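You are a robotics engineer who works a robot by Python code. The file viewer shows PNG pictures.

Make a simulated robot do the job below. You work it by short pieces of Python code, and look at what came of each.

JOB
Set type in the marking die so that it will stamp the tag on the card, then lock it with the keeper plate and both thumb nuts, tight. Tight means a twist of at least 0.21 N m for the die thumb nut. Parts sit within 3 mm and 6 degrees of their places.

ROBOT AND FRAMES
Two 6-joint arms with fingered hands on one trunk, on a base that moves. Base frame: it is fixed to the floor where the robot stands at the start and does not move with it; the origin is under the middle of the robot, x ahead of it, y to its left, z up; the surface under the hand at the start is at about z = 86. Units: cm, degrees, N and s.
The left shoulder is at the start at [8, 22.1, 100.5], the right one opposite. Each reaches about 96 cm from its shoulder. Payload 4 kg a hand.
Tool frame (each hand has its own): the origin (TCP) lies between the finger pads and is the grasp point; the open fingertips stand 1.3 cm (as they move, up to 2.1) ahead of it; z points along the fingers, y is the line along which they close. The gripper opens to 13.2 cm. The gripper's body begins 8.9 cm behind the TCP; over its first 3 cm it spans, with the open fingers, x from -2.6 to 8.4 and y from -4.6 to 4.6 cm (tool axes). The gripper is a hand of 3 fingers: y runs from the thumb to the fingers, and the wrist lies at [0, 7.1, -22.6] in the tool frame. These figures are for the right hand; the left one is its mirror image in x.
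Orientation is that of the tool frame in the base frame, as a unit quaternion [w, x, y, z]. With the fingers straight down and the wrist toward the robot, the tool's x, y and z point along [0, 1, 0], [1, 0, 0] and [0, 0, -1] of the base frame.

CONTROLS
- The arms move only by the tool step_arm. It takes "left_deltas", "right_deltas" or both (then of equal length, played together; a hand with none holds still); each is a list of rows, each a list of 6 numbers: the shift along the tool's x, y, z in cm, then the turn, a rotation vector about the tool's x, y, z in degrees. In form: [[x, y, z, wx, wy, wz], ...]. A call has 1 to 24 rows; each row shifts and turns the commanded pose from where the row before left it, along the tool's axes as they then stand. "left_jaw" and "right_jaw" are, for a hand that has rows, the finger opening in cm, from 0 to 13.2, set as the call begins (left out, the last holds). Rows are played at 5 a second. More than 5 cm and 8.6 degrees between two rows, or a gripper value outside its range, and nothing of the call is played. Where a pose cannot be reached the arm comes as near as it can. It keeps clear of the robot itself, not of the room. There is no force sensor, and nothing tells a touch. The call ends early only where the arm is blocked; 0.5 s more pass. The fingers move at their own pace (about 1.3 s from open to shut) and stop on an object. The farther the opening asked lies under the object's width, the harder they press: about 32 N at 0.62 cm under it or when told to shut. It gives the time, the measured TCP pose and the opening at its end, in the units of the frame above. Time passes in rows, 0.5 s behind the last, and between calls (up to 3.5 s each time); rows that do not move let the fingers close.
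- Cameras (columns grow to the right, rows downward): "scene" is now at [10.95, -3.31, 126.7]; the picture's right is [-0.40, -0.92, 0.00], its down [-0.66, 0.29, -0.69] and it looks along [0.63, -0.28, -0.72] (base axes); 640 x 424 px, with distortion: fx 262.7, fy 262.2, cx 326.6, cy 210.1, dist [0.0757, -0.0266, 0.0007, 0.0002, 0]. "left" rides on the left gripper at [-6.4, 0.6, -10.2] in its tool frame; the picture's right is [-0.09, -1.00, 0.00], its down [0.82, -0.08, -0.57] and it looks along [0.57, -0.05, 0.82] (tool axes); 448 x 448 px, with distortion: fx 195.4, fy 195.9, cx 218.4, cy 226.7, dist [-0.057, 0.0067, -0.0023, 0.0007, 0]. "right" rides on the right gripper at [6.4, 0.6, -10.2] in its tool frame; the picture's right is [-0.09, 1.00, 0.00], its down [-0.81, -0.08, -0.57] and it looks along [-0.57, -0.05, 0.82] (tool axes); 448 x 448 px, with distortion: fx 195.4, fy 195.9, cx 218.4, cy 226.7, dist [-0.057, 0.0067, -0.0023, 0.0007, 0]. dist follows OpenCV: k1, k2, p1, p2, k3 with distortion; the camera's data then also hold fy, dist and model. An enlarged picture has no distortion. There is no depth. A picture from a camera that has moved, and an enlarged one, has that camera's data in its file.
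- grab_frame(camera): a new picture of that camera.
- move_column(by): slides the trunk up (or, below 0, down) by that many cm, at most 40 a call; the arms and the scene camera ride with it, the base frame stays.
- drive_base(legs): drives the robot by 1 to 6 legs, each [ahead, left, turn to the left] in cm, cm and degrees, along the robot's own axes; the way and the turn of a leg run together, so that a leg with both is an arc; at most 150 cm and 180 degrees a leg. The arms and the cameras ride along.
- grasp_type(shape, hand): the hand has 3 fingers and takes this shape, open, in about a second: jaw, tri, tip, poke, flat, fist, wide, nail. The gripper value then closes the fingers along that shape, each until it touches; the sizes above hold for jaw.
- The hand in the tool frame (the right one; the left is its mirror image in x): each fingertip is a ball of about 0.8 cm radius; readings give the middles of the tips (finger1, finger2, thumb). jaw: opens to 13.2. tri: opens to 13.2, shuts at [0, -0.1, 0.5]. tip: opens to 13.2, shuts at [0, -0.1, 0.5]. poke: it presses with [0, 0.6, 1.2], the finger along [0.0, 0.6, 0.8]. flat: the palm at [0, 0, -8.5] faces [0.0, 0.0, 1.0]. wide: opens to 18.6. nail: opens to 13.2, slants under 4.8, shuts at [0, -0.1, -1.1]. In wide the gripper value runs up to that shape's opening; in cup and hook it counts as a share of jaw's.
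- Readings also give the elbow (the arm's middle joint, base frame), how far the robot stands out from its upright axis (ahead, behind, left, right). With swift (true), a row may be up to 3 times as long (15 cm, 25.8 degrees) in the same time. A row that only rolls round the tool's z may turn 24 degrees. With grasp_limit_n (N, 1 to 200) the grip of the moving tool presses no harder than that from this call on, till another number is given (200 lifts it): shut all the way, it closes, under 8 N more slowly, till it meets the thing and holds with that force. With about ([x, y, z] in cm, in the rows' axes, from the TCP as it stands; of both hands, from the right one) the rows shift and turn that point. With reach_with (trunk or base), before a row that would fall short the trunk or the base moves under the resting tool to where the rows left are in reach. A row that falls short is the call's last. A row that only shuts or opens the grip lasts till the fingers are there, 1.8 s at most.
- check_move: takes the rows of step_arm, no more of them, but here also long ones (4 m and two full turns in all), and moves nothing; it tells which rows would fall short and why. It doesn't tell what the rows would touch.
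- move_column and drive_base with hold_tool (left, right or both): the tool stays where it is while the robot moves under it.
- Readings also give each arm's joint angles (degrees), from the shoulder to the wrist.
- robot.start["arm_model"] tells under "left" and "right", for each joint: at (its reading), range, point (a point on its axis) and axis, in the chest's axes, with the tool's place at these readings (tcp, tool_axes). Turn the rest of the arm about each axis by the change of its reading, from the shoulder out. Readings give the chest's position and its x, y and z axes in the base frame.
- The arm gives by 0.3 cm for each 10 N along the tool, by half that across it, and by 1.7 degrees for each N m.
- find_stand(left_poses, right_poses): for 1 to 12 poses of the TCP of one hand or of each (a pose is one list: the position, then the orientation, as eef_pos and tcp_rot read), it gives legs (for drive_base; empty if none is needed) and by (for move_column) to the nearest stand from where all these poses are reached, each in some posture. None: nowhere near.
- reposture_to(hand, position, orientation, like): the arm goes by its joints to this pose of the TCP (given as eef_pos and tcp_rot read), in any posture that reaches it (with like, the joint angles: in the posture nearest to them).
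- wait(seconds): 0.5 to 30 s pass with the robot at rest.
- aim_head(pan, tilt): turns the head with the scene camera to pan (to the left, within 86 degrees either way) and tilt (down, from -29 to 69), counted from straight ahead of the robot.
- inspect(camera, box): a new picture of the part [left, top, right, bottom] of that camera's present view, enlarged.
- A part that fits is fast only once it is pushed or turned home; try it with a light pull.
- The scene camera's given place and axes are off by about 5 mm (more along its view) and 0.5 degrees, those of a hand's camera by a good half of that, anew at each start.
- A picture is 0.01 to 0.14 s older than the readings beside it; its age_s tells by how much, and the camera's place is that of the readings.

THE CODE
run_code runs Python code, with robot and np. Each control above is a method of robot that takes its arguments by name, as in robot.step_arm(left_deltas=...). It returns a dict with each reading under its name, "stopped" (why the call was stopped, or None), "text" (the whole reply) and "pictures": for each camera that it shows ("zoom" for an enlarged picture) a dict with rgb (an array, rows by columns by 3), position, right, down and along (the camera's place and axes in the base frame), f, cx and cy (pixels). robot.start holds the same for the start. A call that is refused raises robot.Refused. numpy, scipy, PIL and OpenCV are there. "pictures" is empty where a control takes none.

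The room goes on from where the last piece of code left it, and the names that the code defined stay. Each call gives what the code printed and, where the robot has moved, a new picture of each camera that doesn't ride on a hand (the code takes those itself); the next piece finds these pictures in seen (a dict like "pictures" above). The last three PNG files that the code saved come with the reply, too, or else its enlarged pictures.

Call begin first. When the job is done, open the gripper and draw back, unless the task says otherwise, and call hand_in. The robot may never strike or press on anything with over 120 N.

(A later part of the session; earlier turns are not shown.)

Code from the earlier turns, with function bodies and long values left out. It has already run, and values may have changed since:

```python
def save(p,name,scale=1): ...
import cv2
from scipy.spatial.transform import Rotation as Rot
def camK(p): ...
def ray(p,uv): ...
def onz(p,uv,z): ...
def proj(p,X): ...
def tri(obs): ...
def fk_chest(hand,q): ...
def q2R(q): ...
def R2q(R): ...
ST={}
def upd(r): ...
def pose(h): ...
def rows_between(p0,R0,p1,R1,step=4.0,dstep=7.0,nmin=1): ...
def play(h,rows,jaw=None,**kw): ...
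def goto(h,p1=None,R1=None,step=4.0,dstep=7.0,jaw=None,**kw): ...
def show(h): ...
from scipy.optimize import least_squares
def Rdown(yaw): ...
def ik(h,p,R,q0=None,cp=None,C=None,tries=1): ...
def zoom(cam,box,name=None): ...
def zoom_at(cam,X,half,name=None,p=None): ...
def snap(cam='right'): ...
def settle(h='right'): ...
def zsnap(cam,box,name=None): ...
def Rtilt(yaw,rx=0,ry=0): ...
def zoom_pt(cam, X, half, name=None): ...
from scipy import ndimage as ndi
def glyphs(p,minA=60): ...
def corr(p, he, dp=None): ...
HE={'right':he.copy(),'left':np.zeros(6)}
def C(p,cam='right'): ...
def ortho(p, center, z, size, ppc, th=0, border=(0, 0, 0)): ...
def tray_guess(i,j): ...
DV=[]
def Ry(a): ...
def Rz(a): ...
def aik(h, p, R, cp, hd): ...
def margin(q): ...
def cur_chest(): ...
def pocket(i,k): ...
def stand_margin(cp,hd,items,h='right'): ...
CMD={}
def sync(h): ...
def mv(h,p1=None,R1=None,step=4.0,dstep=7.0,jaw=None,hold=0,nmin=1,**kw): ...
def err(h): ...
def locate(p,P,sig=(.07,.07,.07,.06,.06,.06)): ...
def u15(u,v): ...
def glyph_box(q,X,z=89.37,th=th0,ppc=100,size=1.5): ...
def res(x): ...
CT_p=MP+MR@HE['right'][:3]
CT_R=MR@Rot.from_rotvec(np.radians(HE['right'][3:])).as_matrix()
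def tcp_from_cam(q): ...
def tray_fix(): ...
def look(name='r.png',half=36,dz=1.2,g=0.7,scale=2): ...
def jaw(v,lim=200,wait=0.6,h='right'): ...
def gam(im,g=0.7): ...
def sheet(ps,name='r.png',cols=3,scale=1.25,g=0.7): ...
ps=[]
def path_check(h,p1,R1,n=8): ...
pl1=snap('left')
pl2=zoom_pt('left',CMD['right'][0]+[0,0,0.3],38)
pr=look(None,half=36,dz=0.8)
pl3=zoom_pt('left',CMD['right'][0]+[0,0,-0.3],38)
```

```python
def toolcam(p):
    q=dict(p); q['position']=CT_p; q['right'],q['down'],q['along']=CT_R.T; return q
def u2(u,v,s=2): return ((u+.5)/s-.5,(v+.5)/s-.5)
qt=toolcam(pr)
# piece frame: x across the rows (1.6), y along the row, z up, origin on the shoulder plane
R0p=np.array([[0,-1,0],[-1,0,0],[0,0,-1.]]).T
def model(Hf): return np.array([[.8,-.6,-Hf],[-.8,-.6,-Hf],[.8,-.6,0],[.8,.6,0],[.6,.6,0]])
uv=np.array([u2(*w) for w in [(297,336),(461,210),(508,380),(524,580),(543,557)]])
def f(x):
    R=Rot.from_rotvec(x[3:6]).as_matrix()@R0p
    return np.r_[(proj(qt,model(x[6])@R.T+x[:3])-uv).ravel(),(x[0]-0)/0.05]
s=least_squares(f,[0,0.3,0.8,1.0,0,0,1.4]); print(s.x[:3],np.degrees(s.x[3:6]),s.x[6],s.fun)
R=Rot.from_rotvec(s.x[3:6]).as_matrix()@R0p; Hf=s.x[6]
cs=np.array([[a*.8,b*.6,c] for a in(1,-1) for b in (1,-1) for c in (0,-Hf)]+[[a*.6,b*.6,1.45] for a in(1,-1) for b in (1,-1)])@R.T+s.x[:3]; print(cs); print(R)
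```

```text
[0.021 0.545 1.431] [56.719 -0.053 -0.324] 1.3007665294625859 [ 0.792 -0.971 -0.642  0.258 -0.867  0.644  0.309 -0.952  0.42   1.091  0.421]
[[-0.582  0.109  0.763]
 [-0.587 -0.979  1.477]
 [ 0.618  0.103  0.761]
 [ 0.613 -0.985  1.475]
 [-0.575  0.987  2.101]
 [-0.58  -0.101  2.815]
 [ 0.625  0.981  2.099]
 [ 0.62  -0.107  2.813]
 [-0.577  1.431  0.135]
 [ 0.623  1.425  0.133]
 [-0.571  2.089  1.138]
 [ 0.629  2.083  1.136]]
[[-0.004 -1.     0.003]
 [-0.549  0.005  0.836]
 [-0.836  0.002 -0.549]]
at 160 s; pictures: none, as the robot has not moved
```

```python
mv('right',[54,-12,94]); mv('right',[54,-12,89.35],step=1.5,hold=1)
mv('left',[53,6,93],Rdown(190),hold=1)
ps=[]
for v in (1.2,3):
    print(jaw(v)); ps.append(look(None,half=60)); ps.append(zoom_pt('left',CMD['right'][0]+[-1,0,-1],45))
sheet(ps,cols=2,scale=1.4)
```

```text
(1.22, [[1.1, 1.53, 0.53], [-1.17, 1.49, 0.55], [-0.01, -1.53, 0.36]])
(2.88, [[1.2, 2.24, 0.55], [-1.2, 2.31, 0.52], [-0.03, -2.38, 0.39]])
at 167 s; pictures: scene, r.png
```

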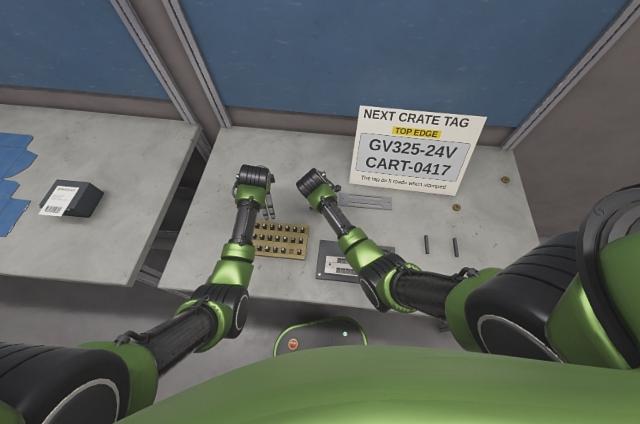

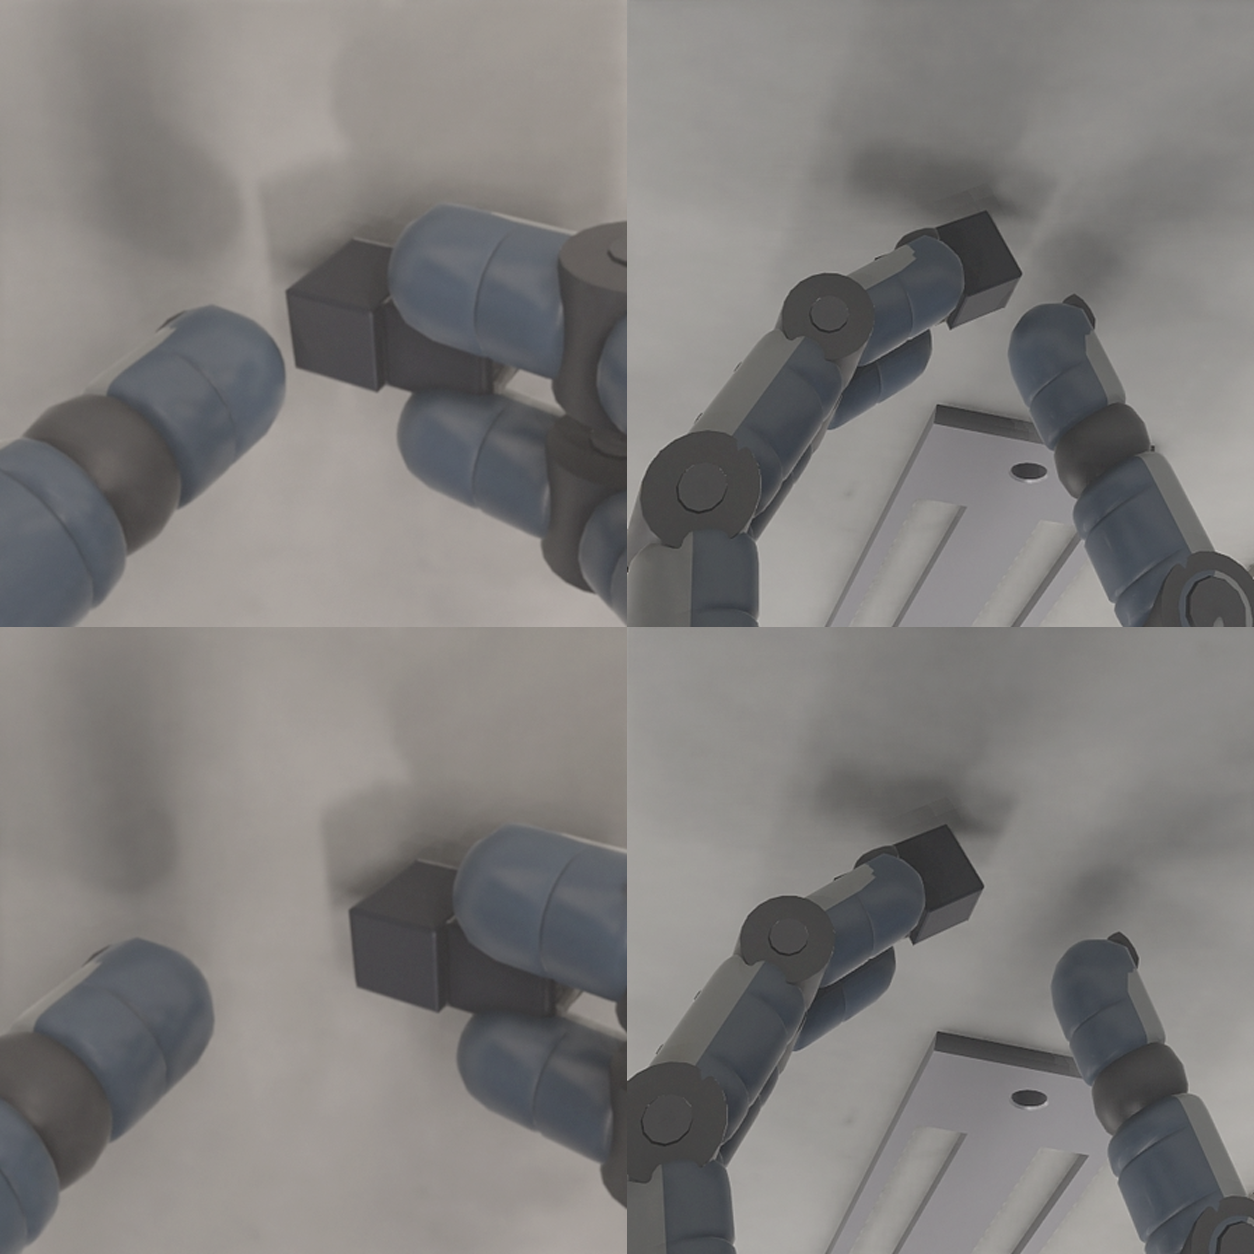

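```python
ps=[]
for v in (6,9.5,13.2):
    print(jaw(v)); t,R=CMD['right']; X=t+R@[0,ST['right_fingertips'][0][1]-0.5,1.3]
    ps.append(zoom_pt('right',X,40)); ps.append(zoom_pt('left',X,40))
sheet(ps[0::2]+ps[1::2],cols=3,scale=1.3,g=0.55)
```

```text
(5.86, [[1.24, 3.72, 0.5], [-1.14, 3.7, 0.5], [-0.03, -3.84, 0.34]])
(9.41, [[1.21, 5.41, 0.46], [-1.18, 5.44, 0.49], [-0.03, -5.58, 0.41]])
(13.08, [[1.19, 7.25, 0.53], [-1.23, 7.26, 0.53], [0.07, -7.45, 0.41]])
at 172 s; pictures: scene, r.png
```

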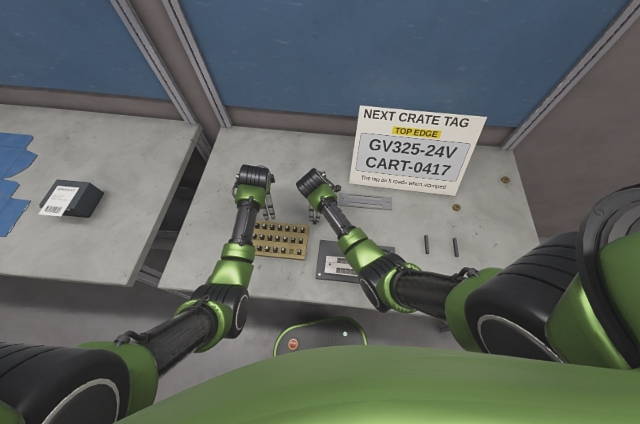

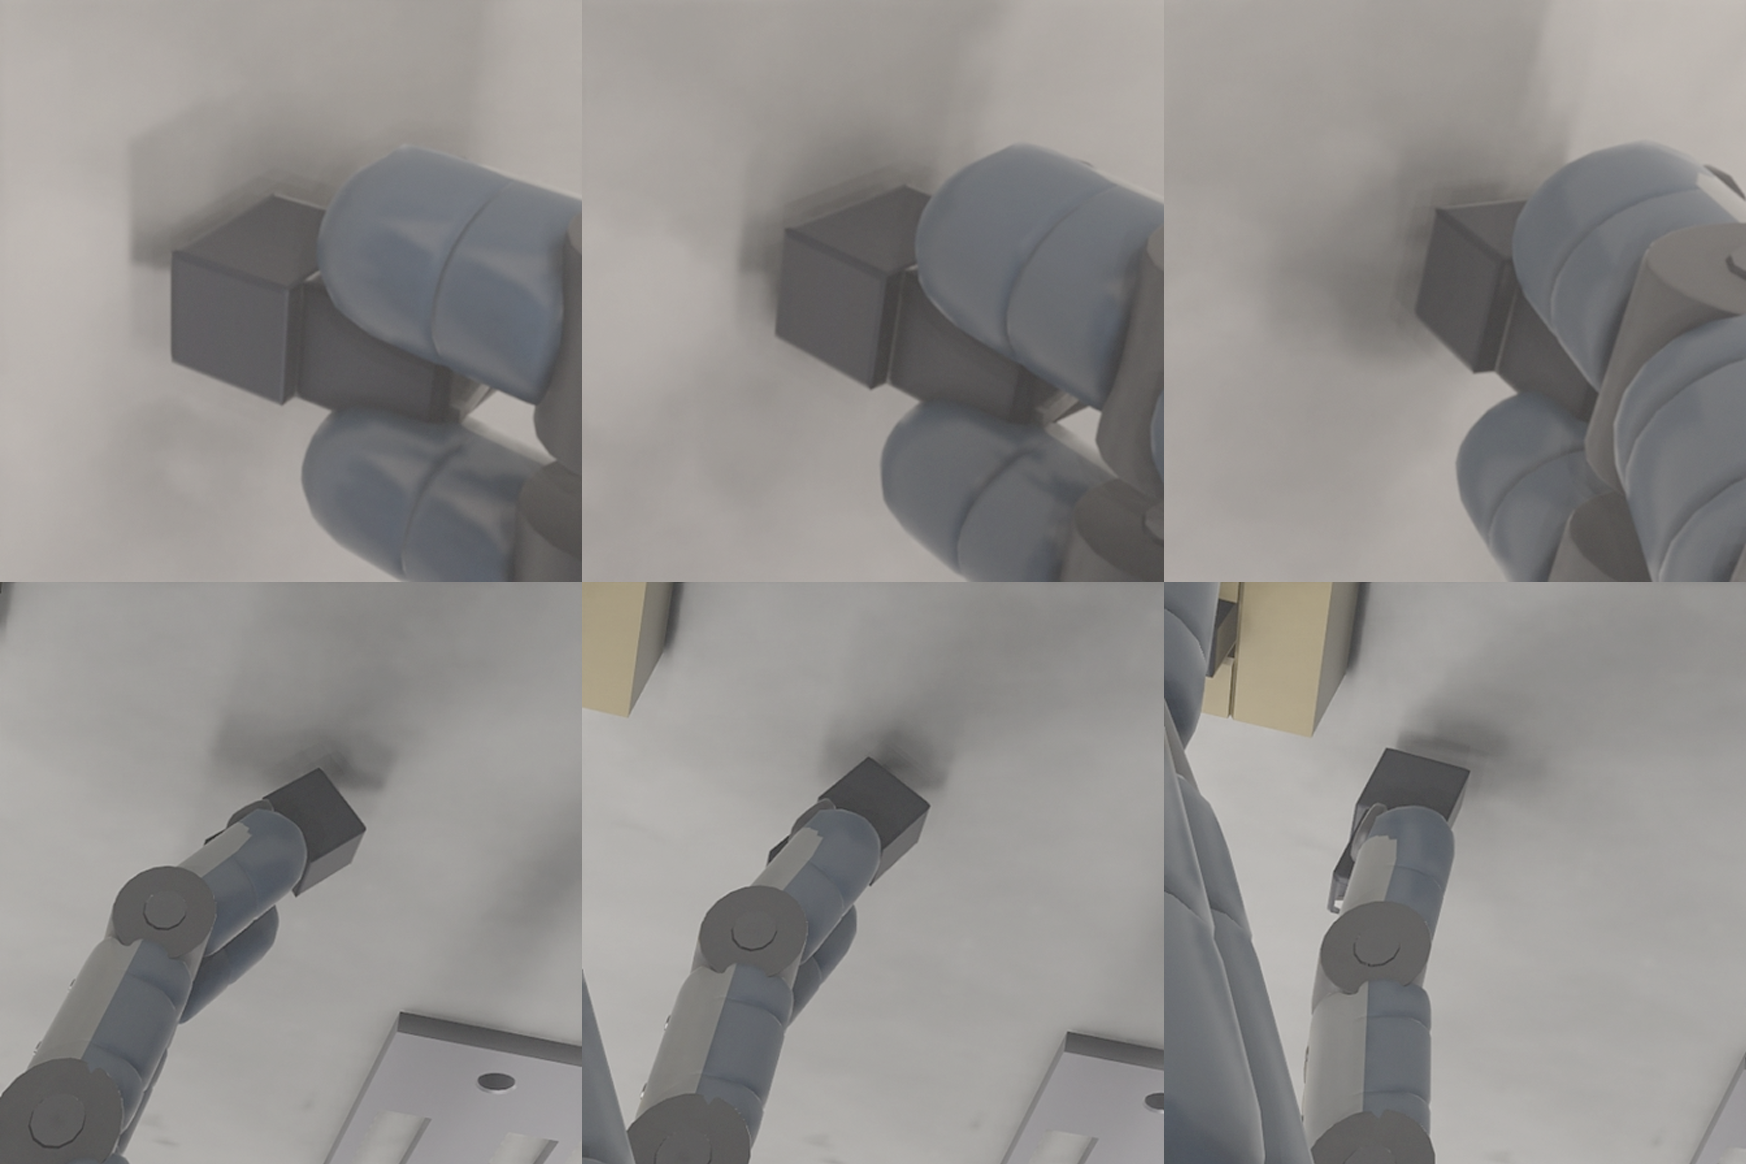

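```python
import matplotlib
print(matplotlib.__version__)
```

```text
Traceback (most recent call last):
  File "code36", line 2, in <module>
    import matplotlib
ModuleNotFoundError: No module named 'matplotlib'
at 172 s; pictures: none, as the robot has not moved
```

```python
from scipy.signal import find_peaks
zd=89.6; thd=-5.62
def dframe(th): a=np.radians(th); return np.array([np.cos(a),np.sin(a),0]),np.array([-np.sin(a),np.cos(a),0])
DX,DY=dframe(thd)
def sample(q,X):
    uv=proj(q,X); g=q['rgb'].astype(np.float32).mean(2)
    v=ndi.map_coordinates(g,[uv[:,1],uv[:,0]],order=1,cval=np.nan)
    return v
def prof(q,o,d,tang,ts,ss):
    X=o+ss[:,None,None]*d+ts[None,:,None]*tang
    return np.nanmean(sample(q,X.reshape(-1,3)).reshape(len(ss),len(ts)),1)
import warnings; warnings.filterwarnings('ignore')
o=np.array([28.5,-25.66,zd])
for i in (6,7,8,9,10,11):
    q=C(DV[i]); print(i,q['position'])
    ss=np.arange(-3.6,3.6,0.005)
    for uc in (7.6,-7.6):
        pf=prof(q,o+DY*uc,DX,DY,np.linspace(-.5,.5,21),ss)
        pk,_=find_peaks(-np.nan_to_num(pf,nan=0),prominence=15); g=np.gradient(ndi.gaussian_filter1d(pf,3)); 
        e=[ss[ss<-2.75][np.nanargmax(g[ss<-2.75])] if np.isfinite(g[ss<-2.75]).any() else 0, ss[ss>2.75][np.nanargmin(g[ss>2.75])] if np.isfinite(g[ss>2.75]).any() else 0]
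        print('  u',uc,'grooves',ss[pk],'edges',np.array(e))
    ss=np.arange(-11.5,11.5,0.005)
    pf=prof(q,o+DX*1.7,DY,DX,np.linspace(-.5,.5,21),ss)
    pk,_=find_peaks(np.nan_to_num(pf-ndi.median_filter(pf,81)),prominence=12,distance=100); print('  dividers',ss[pk])
```

```text
6 [ 29.07  -23.175 109.157]
  u 7.6 grooves [-2.525 -0.77   0.87   2.63 ] edges [-2.855  2.965]
  u -7.6 grooves [-2.525 -0.765  0.875  2.635] edges [-2.855  2.97 ]
  dividers [-10.525  -5.295  -3.79   -2.31   -1.3    -0.795   0.7     2.205   2.855   3.685   5.19 ]
7 [ 29.07  -23.175 109.157]
  u 7.6 grooves [-0.775  0.875  2.635] edges [0.   2.96]
  u -7.6 grooves [] edges [0 0]
  dividers [-0.7    0.71   2.21   2.88   3.71   4.315  5.205]
8 [ 29.07  -23.175 109.157]
  u 7.6 grooves [] edges [0 0]
  u -7.6 grooves [-0.77   0.885  2.64 ] edges [0.   2.97]
  dividers [-5.29  -3.785 -2.275 -1.37  -0.78 ]
9 [ 28.092 -30.344 108.973]
  u 7.6 grooves [-2.55  -0.79   0.855  2.62 ] edges [-2.88   2.955]
  u -7.6 grooves [-2.545 -0.785  0.86   2.62 ] edges [-2.88  2.96]
  dividers [-5.215 -4.52  -3.735 -3.16  -2.225 -0.725  0.78   2.285  3.785  5.29 ]
10 [ 28.092 -30.344 108.973]
  u 7.6 grooves [-2.54 -0.79  0.86  2.62] edges [0.   2.95]
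  u -7.6 grooves [] edges [0 0]
  dividers [-1.58  -0.705  0.79   2.295  3.805  5.305]
11 [ 28.092 -30.344 108.973]
  u 7.6 grooves [] edges [0 0]
  u -7.6 grooves [-0.79   0.865  2.625] edges [0.    2.955]
  dividers [-5.215 -4.56  -3.715 -3.13  -2.21  -0.705  0.7  ]
at 172 s; pictures: none, as the robot has not moved
```

```python
die0=np.array([28.5,-25.66,zd])+DX*0.04
mv('right',[54,-12,91.5],hold=2)
t,R=CMD['right']; X=t+R@[0,7.2,2.0]
pa=zoom_pt('right',X,30); pb=zoom_pt('left',X,30)
sheet([pa,pb],cols=2,scale=2,g=0.55)
```

```text
at 173 s; pictures: scene, r.png
```

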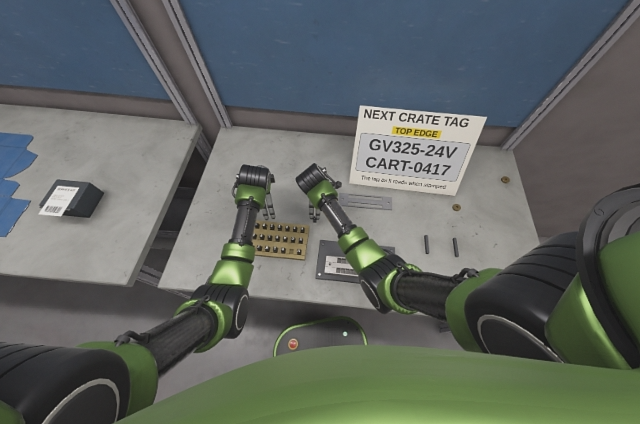

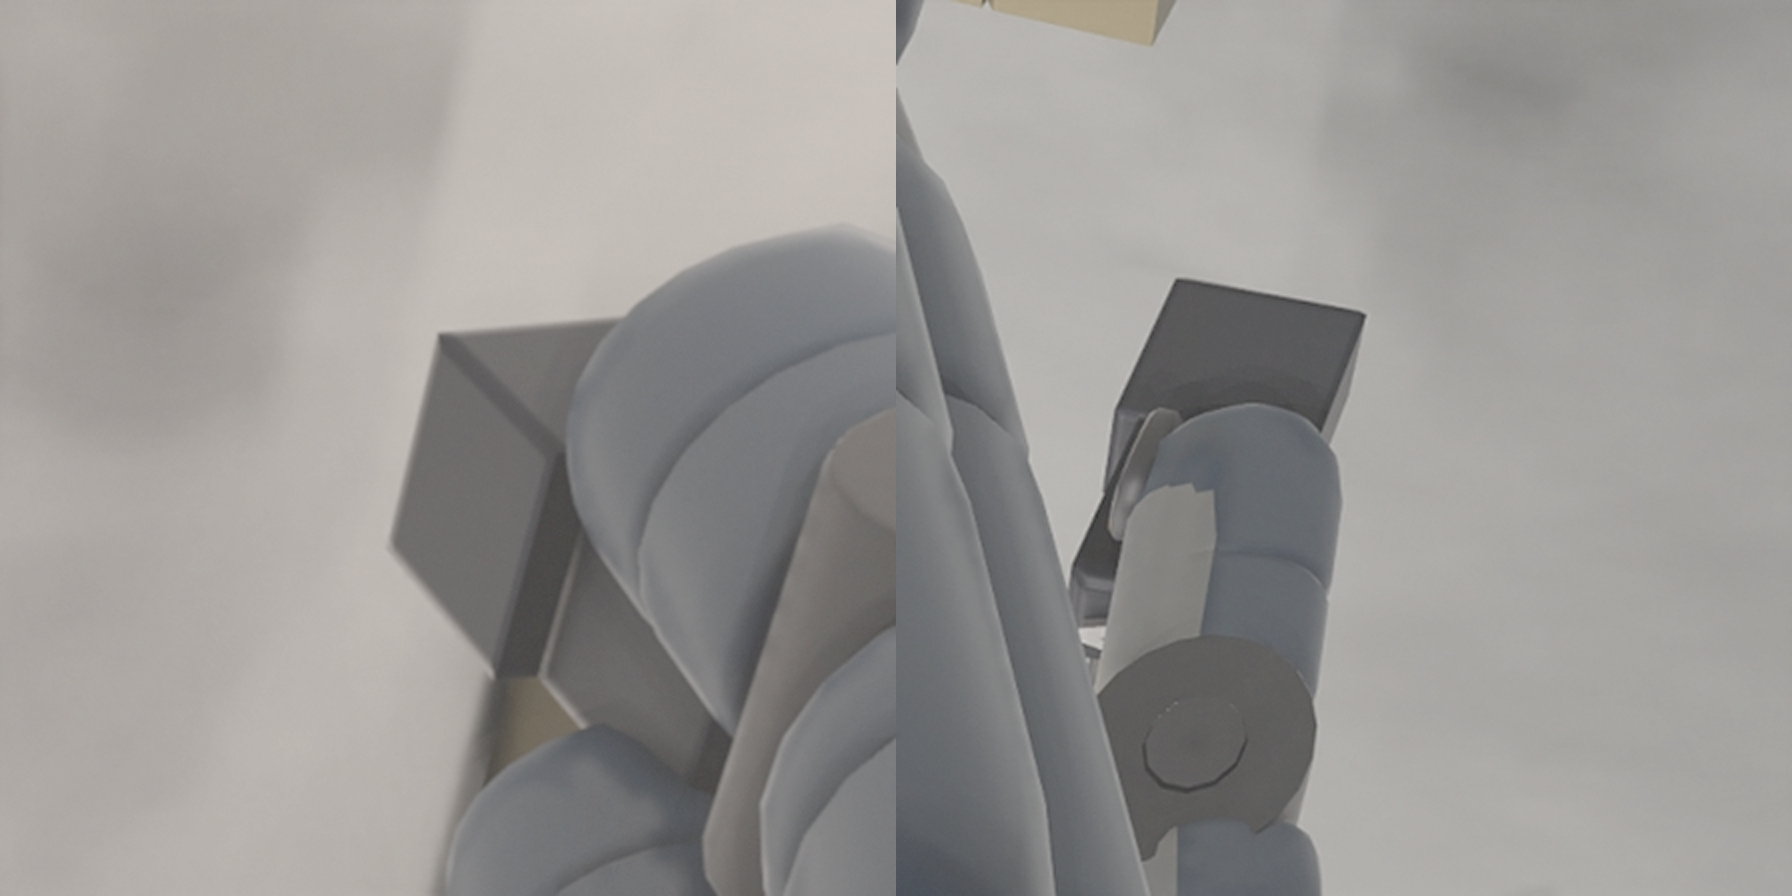

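```python
qt=toolcam(pa); t,R=pose('right')
def to_tool(q,t,R):
    q=dict(q); q['position']=R.T@(q['position']-t)
    for k in('right','down','along'): q[k]=R.T@q[k]
    return q
tt,RR=tcp_from_cam(C(pa)); ql=to_tool(pb,tt,RR)
MA=np.array([[.8,-.6,-1.3],[.8,.6,-1.3],[.8,.6,0],[.6,.6,0],[.8,-.6,0]]); UA=np.array([u2(*w) for w in [(439,333),(388,548),(497,679),(541,677),(560,453)]])
MB=np.array([[-.8,.6,-1.3],[.8,.6,-1.3],[-.8,.6,0],[-.6,.6,1.45]]); UB=np.array([u2(*w) for w in [(280,278),(470,314),(219,409),(175,568)]])
def f(x):
    R=Rot.from_rotvec(x[3:6]).as_matrix()@R0p
    e=proj(qt,np.array([[.8,-.6,-1.3],[-.8,-.6,-1.3]])@R.T+x[:3]); d=e[1]-e[0]; d/=np.linalg.norm(d); w=np.array(u2(622,318))-e[0]
    return np.r_[(proj(qt,MA@R.T+x[:3])-UA).ravel(),d[0]*w[1]-d[1]*w[0],(proj(ql,MB@R.T+x[:3]+x[6:9])-UB).ravel(),(x[0]-0.01)/0.04,x[6:9]/0.35]
s=least_squares(f,[0,7.3,1.4,0.2,0,0,0,0,0]); print(s.x[:3],np.degrees(s.x[3:6]),s.x[6:],s.fun)
FKp=s.x[:3].copy(); FKR=Rot.from_rotvec(s.x[3:6]).as_matrix()@R0p
```

```text
[0.004 7.898 1.545] [-1.169  2.199 -0.462] [0.636 0.313 0.157] [ 0.544 -0.18  -0.018 -0.089  0.033  0.361 -0.378 -0.325 -0.096  0.698  0.608  0.866 -0.458 -0.977 -0.617  1.148 -0.965 -0.934  1.844 -0.153  1.818  0.894
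  0.449]
at 173 s; pictures: none, as the robot has not moved
```

```python
def pocket(i,k): return die0+DX*(1.7-3.4*i)+DY*(1.5*(k-4))
mv('left',[48,14,100],Rdown(200))
Rd=Rdown(180+thd)
mv('right',[54,-12,96]); 
tp=pocket(0,8)-Rd@[0,7.9,0]; tp[2]=96
mv('right',tp,Rd,step=2.5); tp[2]=93.0; mv('right',tp,step=1,hold=2); show('right'); print(err('right'))
X=pocket(0,8)
pa=zoom_pt('right',X,95); pb=zoom_pt('right',X+[0,0,0.5],38)
sheet([pa,pb],cols=2,scale=2,g=0.7)
```

```text
right [ 38.8  -20.55  93.11] q [ -21.8  -13.2    0.   110.4  -25.5  -65.5 -138.4] gap 13.22 elbow [2.04, -38.14, 115.13]
[ 0.119  0.083  0.11   0.077 -0.085 -0.056]
at 180 s; pictures: scene, r.png
```

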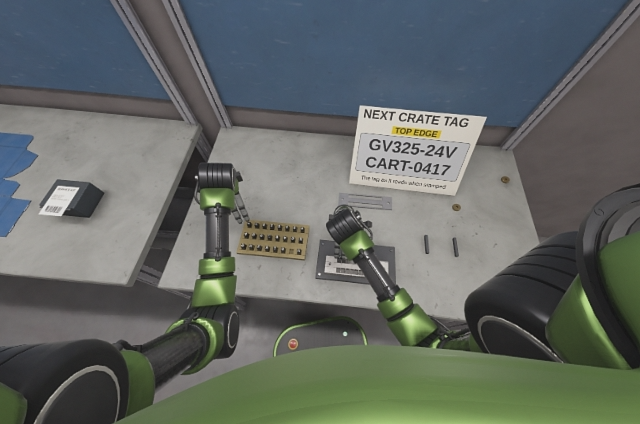

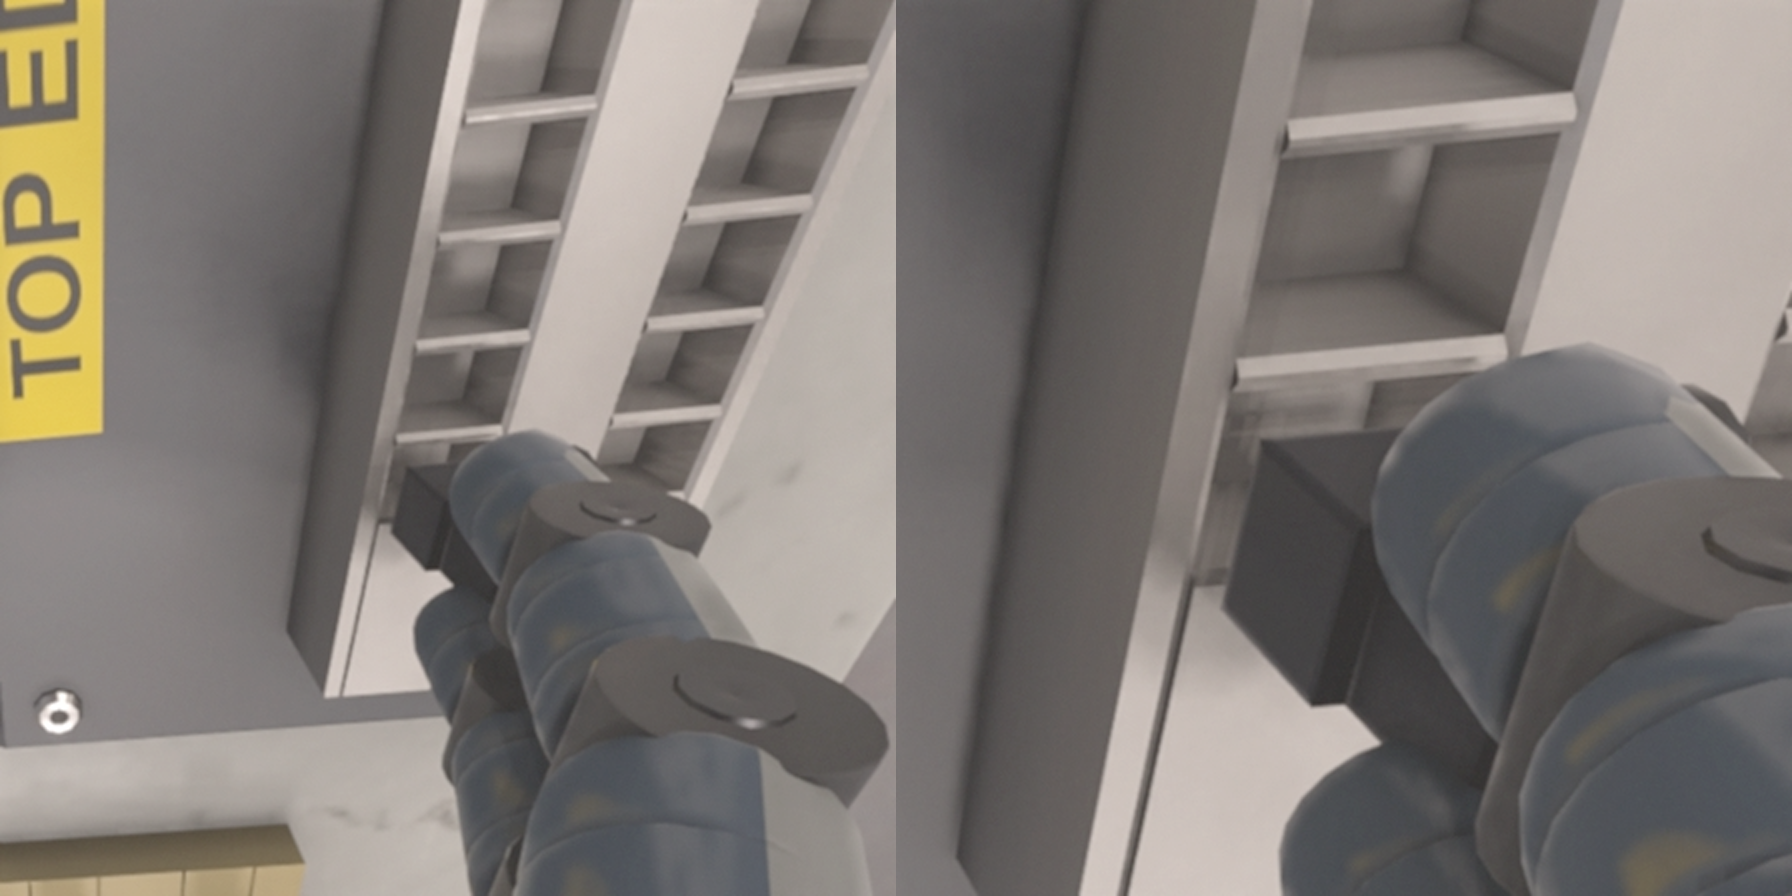

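```python
def dpt(a,u,h=0): return die0+DX*a+DY*u+[0,0,h]
def die_edges():
    E=[]  # point, tangent, direction toward the bright side, kind
    for u in np.arange(-10.4,10.41,0.3):
        for sg in (1,-1):
            E.append((dpt(sg*2.915,u),DY,-sg*DX,'step'))
            if abs(u)>7.0:
                E.append((dpt(sg*2.58,u),DY,DX,'dark')); E.append((dpt(sg*0.823,u),DY,DX,'dark'))
            elif abs(u)<6.6 and abs((u+0.75)%1.5-0.75)<0.5:
                E.append((dpt(sg*0.79,u),DY,-sg*DX,'step'))
    for a in np.arange(-2.4,2.41,0.2):
        if abs(abs(a)-0.82)<0.15: continue
        for sg in (1,-1):
            E.append((dpt(a,sg*10.63),DX,-sg*DY,'step'))
            if abs(a)>1: E.append((dpt(a,sg*6.75),DX,sg*DY,'step'))
    for a in (1.15,1.4,1.7,2.0,2.25):
        for sg in (1,-1):
            for k in range(8): E.append((dpt(sg*a,-5.25+1.5*k,-0.03),DX,DY,'bright'))
    return E
def fingermask(p,grow=5):
    im=p['rgb'].astype(float); r,g,b=im[...,0],im[...,1],im[...,2]
    m=ndi.binary_opening((b>r*1.12+2),iterations=2)
    return ndi.binary_dilation(ndi.binary_closing(m,iterations=4),iterations=grow)
def measure(q,E,rng,mask=None,gmin=2.5):
    g=ndi.gaussian_filter(q['rgb'].astype(np.float32).mean(2),0.7)
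    P=np.array([e[0] for e in E]); T=np.array([e[1] for e in E]); B=np.array([e[2] for e in E])
    K,d,R,c=camK(q); dep=(P-c)@R[2]
    uv=proj(q,P); t=proj(q,P+0.01*T)-uv; t/=np.linalg.norm(t,axis=1,keepdims=True); n=np.c_[-t[:,1],t[:,0]]
    sc=((proj(q,P+0.01*B)-uv)*n).sum(1)/0.01; n*=np.sign(sc)[:,None]; sc=np.abs(sc)
    out=[]; H,W=g.shape
    for i,e in enumerate(E):
        if dep[i]<2 or uv[i].min()<8 or uv[i,0]>W-9 or uv[i,1]>H-9: continue
        if mask is not None and mask[int(uv[i,1]),int(uv[i,0])]: continue
        rp=max(2.5,rng*q['f']/dep[i]); ss=np.arange(-rp-12,rp+12.01,0.25)
        XY=uv[i]+ss[:,None,None]*n[i]+np.arange(-2,2.1)[None,:,None]*t[i]
        pf=ndi.map_coordinates(g,[XY[...,1].ravel(),XY[...,0].ravel()],order=1,mode='nearest').reshape(len(ss),-1).mean(1)
        if e[3]=='step': sg=np.gradient(ndi.gaussian_filter1d(pf,2),0.25); th=gmin
        else:
            w=max(1.0,(0.03 if e[3]=='dark' else 0.065)*sc[i])*4
            sg=ndi.gaussian_filter1d(pf,w,order=2)*w*w*(1 if e[3]=='dark' else -1); th=3
        ok=np.abs(ss)<=rp; j=np.argmax(np.where(ok,sg,-1e9))
        if sg[j]<th or not(ok[j-1] and ok[j+1]): continue
        out.append((i,uv[i]+ss[j]*n[i],n[i]))
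    return out
def die_fit(p,cam='right',mask=None,draw=False):
    E=die_edges(); x=np.zeros(6); P=np.array([e[0] for e in E])
    m=fingermask(p); mask=m if mask is None else (m|mask)
    sig=np.array([.08,.08,.08,.07,.07,.07])*(1 if cam=='right' else 3)
    for rng in (0.2,0.12,0.07):
        M=measure(corr(p,HE[cam],x),E,rng,mask); I=[o[0] for o in M]; U=np.array([o[1] for o in M]); N=np.array([o[2] for o in M])
        s_px=0.02*p['f']/14
        f=lambda x: np.r_[((proj(corr(p,HE[cam],x),P[I])-U)*N).sum(1)/s_px,x/sig]
        x=least_squares(f,x,loss='cauchy').x
    q=corr(p,HE[cam],x); rs=f(x)[:len(I)]
    if draw:
        im=cv2.resize(p['rgb'],None,fx=2,fy=2,interpolation=cv2.INTER_CUBIC)
        for uv in proj(q,P):
            if 0<uv.min() and uv.max()<447: cv2.circle(im,tuple(int(round(2*w+.5)) for w in uv),1,(0,0,255),-1)
        for uv,r_ in zip(U,rs): cv2.circle(im,tuple(int(round(2*w+.5)) for w in uv),2,(0,200,0) if abs(r_)<1.5 else (255,0,0),-1)
        q['viz']=im
    q['x']=x; q['n']=(int((abs(rs)<1.5).sum()),len(I))
    return q
qs=[die_fit(p,draw=True) for p in (pa,pb,DV[6],DV[12])]
for q in qs: print(q['x'],q['n'])
sheet([q['viz'] for q in qs],cols=2,scale=1,g=1)
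```

```text
[-0.199 -0.024  0.186  0.022 -0.457  0.017] (136, 138)
[-0.126  0.016  0.031  0.013  0.007  0.015] (46, 47)
[-0.008  0.037  0.046  0.042  0.004 -0.012] (379, 404)
[ 0.288 -0.143  0.133  0.4    0.963  0.05 ] (390, 422)
at 180 s; pictures: r.png
```

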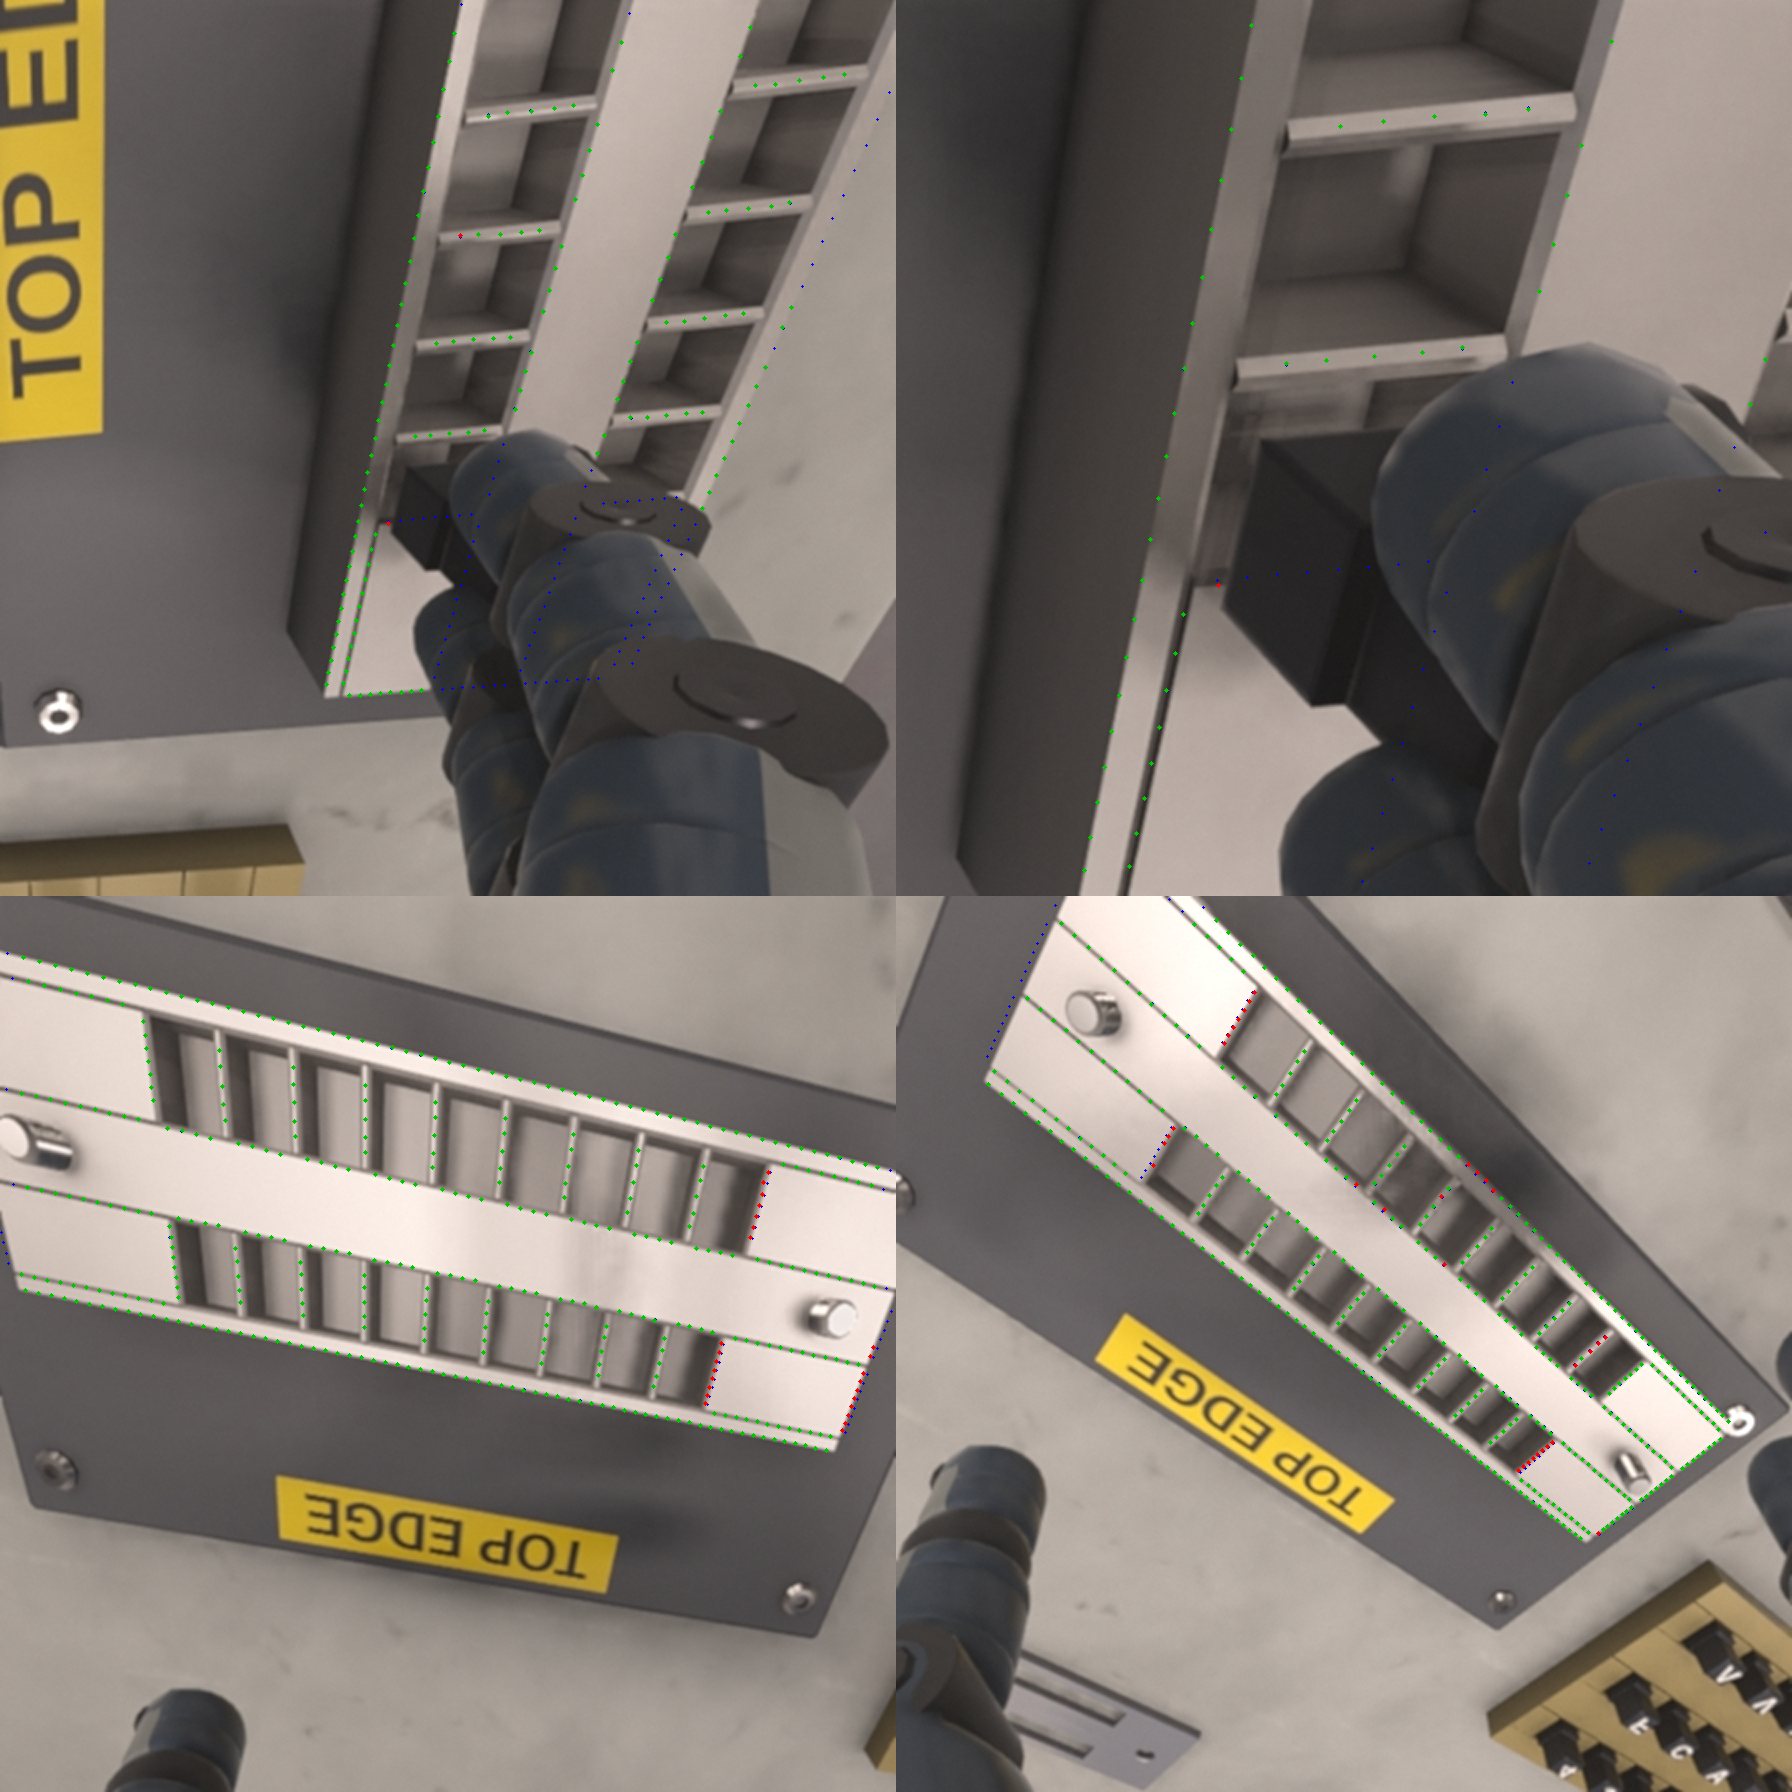

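```python
DM=dict(ao=2.915,g2=2.58,g1=0.823,ac=0.79,ue=10.56,up=6.70,hd=-0.03,ai=2.61)
def die_local(M=None):
    M=M or DM; E=[]; A=np.array([1.,0,0]);U=np.array([0,1.,0])
    for u in np.arange(-10.2,10.21,0.3):
        for sg in (1,-1):
            E.append(([sg*M['ao'],u,0],U,-sg*A,'step'))
            if abs(u)>7.0:
                E.append(([sg*M['g2'],u,0],U,A,'dark')); E.append(([sg*M['g1'],u,0],U,A,'dark'))
            elif abs(u)<6.6 and abs((u+0.75)%1.5-0.75)>0.25:
                E.append(([sg*M['ac'],u,0],U,-sg*A,'step')); E.append(([sg*M['ai'],u,0],U,sg*A,'step'))
    for a in np.arange(-2.4,2.41,0.2):
        if abs(abs(a)-0.82)<0.15: continue
        for sg in (1,-1):
            E.append(([a,sg*M['ue'],0],A,-sg*U,'step'))
            if abs(a)>1: E.append(([a,sg*M['up'],0],A,sg*U,'step'))
    for a in (1.15,1.4,1.7,2.0,2.25):
        for sg in (1,-1):
            for k in range(8): E.append(([sg*a,-5.25+1.5*k,M['hd']],A,U,'bright'))
    return E
def die_edges(M=None,o=None,th=None):
    o=die0 if o is None else o; Rr=Rz(np.radians(thd if th is None else th))
    return [(o+Rr@np.array(e[0]),Rr@e[1],Rr@e[2],e[3]) for e in die_local(M)]
imgs=DV+[pa,pb]; grp=[i//3 for i in range(15)]+[5,5]; keys=list(DM)
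x=np.r_[[DM[k] for k in keys],die0,thd,np.zeros(36)]
masks=[fingermask(p) for p in imgs]
for rng in (0.2,0.1,0.07):
    E=die_edges(dict(zip(keys,x[:8])),x[8:11],x[11]); MS=[]
    for p,g,mk in zip(imgs,grp,masks):
        M=measure(corr(p,HE['right'],x[12+6*g:18+6*g]),E,rng,mk); MS.append(([o[0] for o in M],np.array([o[1] for o in M]),np.array([o[2] for o in M])))
    def f(x):
        P=np.array([e[0] for e in die_local(dict(zip(keys,x[:8])))])@Rz(np.radians(x[11])).T+x[8:11]
        out=[((proj(corr(p,HE['right'],x[12+6*g:18+6*g]),P[I])-U)*N).sum(1)/(0.015*p['f']/16) for p,g,(I,U,N) in zip(imgs,grp,MS)]
        r_=np.concatenate(out); r_=np.sign(r_)*np.sqrt(np.log1p(r_**2))*0.3
        return np.r_[r_,(x[12:].reshape(6,6)/[.06,.06,.06,.05,.05,.05]).ravel()]
    x=least_squares(f,x).x
    print(dict(zip(keys,x[:8].round(3))),x[8:12])
print(x[12:].reshape(6,6))
DM=dict(zip(keys,x[:8])); die0=x[8:11].copy(); thd=x[11]; DX,DY=dframe(thd)
```

```text
{'ao': np.float64(2.915), 'g2': np.float64(2.582), 'g1': np.float64(0.821), 'ac': np.float64(0.784), 'ue': np.float64(10.523), 'up': np.float64(6.713), 'hd': np.float64(-0.049), 'ai': np.float64(2.617)} [ 28.593 -25.668  89.59   -5.606]
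{'ao': np.float64(2.914), 'g2': np.float64(2.581), 'g1': np.float64(0.822), 'ac': np.float64(0.784), 'ue': np.float64(10.521), 'up': np.float64(6.713), 'hd': np.float64(-0.053), 'ai': np.float64(2.616)} [ 28.595 -25.667  89.596  -5.602]
{'ao': np.float64(2.914), 'g2': np.float64(2.581), 'g1': np.float64(0.822), 'ac': np.float64(0.784), 'ue': np.float64(10.52), 'up': np.float64(6.713), 'hd': np.float64(-0.056), 'ai': np.float64(2.616)} [ 28.596 -25.667  89.599  -5.603]
[[-0.116  0.027  0.008  0.001  0.031 -0.029]
 [ 0.073 -0.006 -0.045 -0.013 -0.015  0.008]
 [ 0.042  0.04   0.009  0.016 -0.011  0.001]
 [ 0.052 -0.031 -0.028 -0.014 -0.011 -0.003]
 [ 0.033 -0.023  0.028  0.004 -0.006  0.006]
 [-0.085 -0.007  0.028 -0.002  0.014  0.007]]
at 180 s; pictures: none, as the robot has not moved
```

```python
def die_fit(p,cam='right',mask=None,draw=False,x0=None):
    E=die_edges(); x=np.zeros(6) if x0 is None else x0.copy(); P=np.array([e[0] for e in E])
    m=fingermask(p); mask=m if mask is None else (m|mask)
    sig=np.array([.07,.07,.07,.05,.05,.05])*(1 if cam=='right' else 4)
    for rng in (0.2,0.1,0.06):
        M=measure(corr(p,HE[cam],x),E,rng,mask); I=[o[0] for o in M]; U=np.array([o[1] for o in M]); N=np.array([o[2] for o in M])
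        s_px=0.015*p['f']/14
        def rr(x): return ((proj(corr(p,HE[cam],x),P[I])-U)*N).sum(1)/s_px
        def f(x): r_=rr(x); return np.r_[np.sign(r_)*np.sqrt(np.log1p(r_**2))*0.5,x/sig]
        x=least_squares(f,x).x
    q=corr(p,HE[cam],x); rs=rr(x)
    if draw:
        im=cv2.resize(p['rgb'],None,fx=2,fy=2,interpolation=cv2.INTER_CUBIC)
        for uv,r_ in zip(U,rs): cv2.circle(im,tuple(int(round(2*w+.5)) for w in uv),2,(0,200,0) if abs(r_)<1.5 else (255,0,0),-1)
        q['viz']=im
    q['x']=x; q['n']=(int((abs(rs)<1.5).sum()),len(I))
    return q
def to_die(X,i=None,k=None):
    o=die0 if i is None else pocket(i,k); d=np.array(X)-o
    return np.array([d@DX,d@DY,d[...,2]]).T
def fork_state():
    X=pocket(0,8); pa=zoom_pt('right',X,95); q=die_fit(pa); t,R=tcp_from_cam(q)
    foot=t+R@(FKp+FKR@[0,0,-1.3]); return to_die(foot,0,8),q
d,q=fork_state(); print(d,q['x'],q['n'])
mv('right',CMD['right'][0]-DX*d[0]-DY*d[1]-[0,0,d[2]-0.15],hold=2)
d,q=fork_state(); print(d,q['x'],q['n'])
pb=zoom_pt('right',pocket(0,8)+[0,0,0.5],32)
mv('left',[38,2,100],Rdown(195)); mv('left',[35,-4,96],Rdown(190),hold=2); show('left')
pc=zoom_pt('left',pocket(0,8)+[0,0,0.5],32)
sheet([pb,pc],cols=2,scale=2,g=0.7)
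```

```text
[-0.008  0.007  0.498] [-0.096 -0.008  0.016  0.001  0.012  0.016] (139, 167)
[0.004 0.04  0.23 ] [ 0.04  -0.048  0.023 -0.013  0.005 -0.008] (133, 166)
left [35.02 -4.25 96.02] q [ -34.6   -8.8    0.   111.5  -23.2  -69.8 -143.6] gap 13.19 elbow [-3.11, 8.71, 114.7]
at 184 s; pictures: scene, r.png
```

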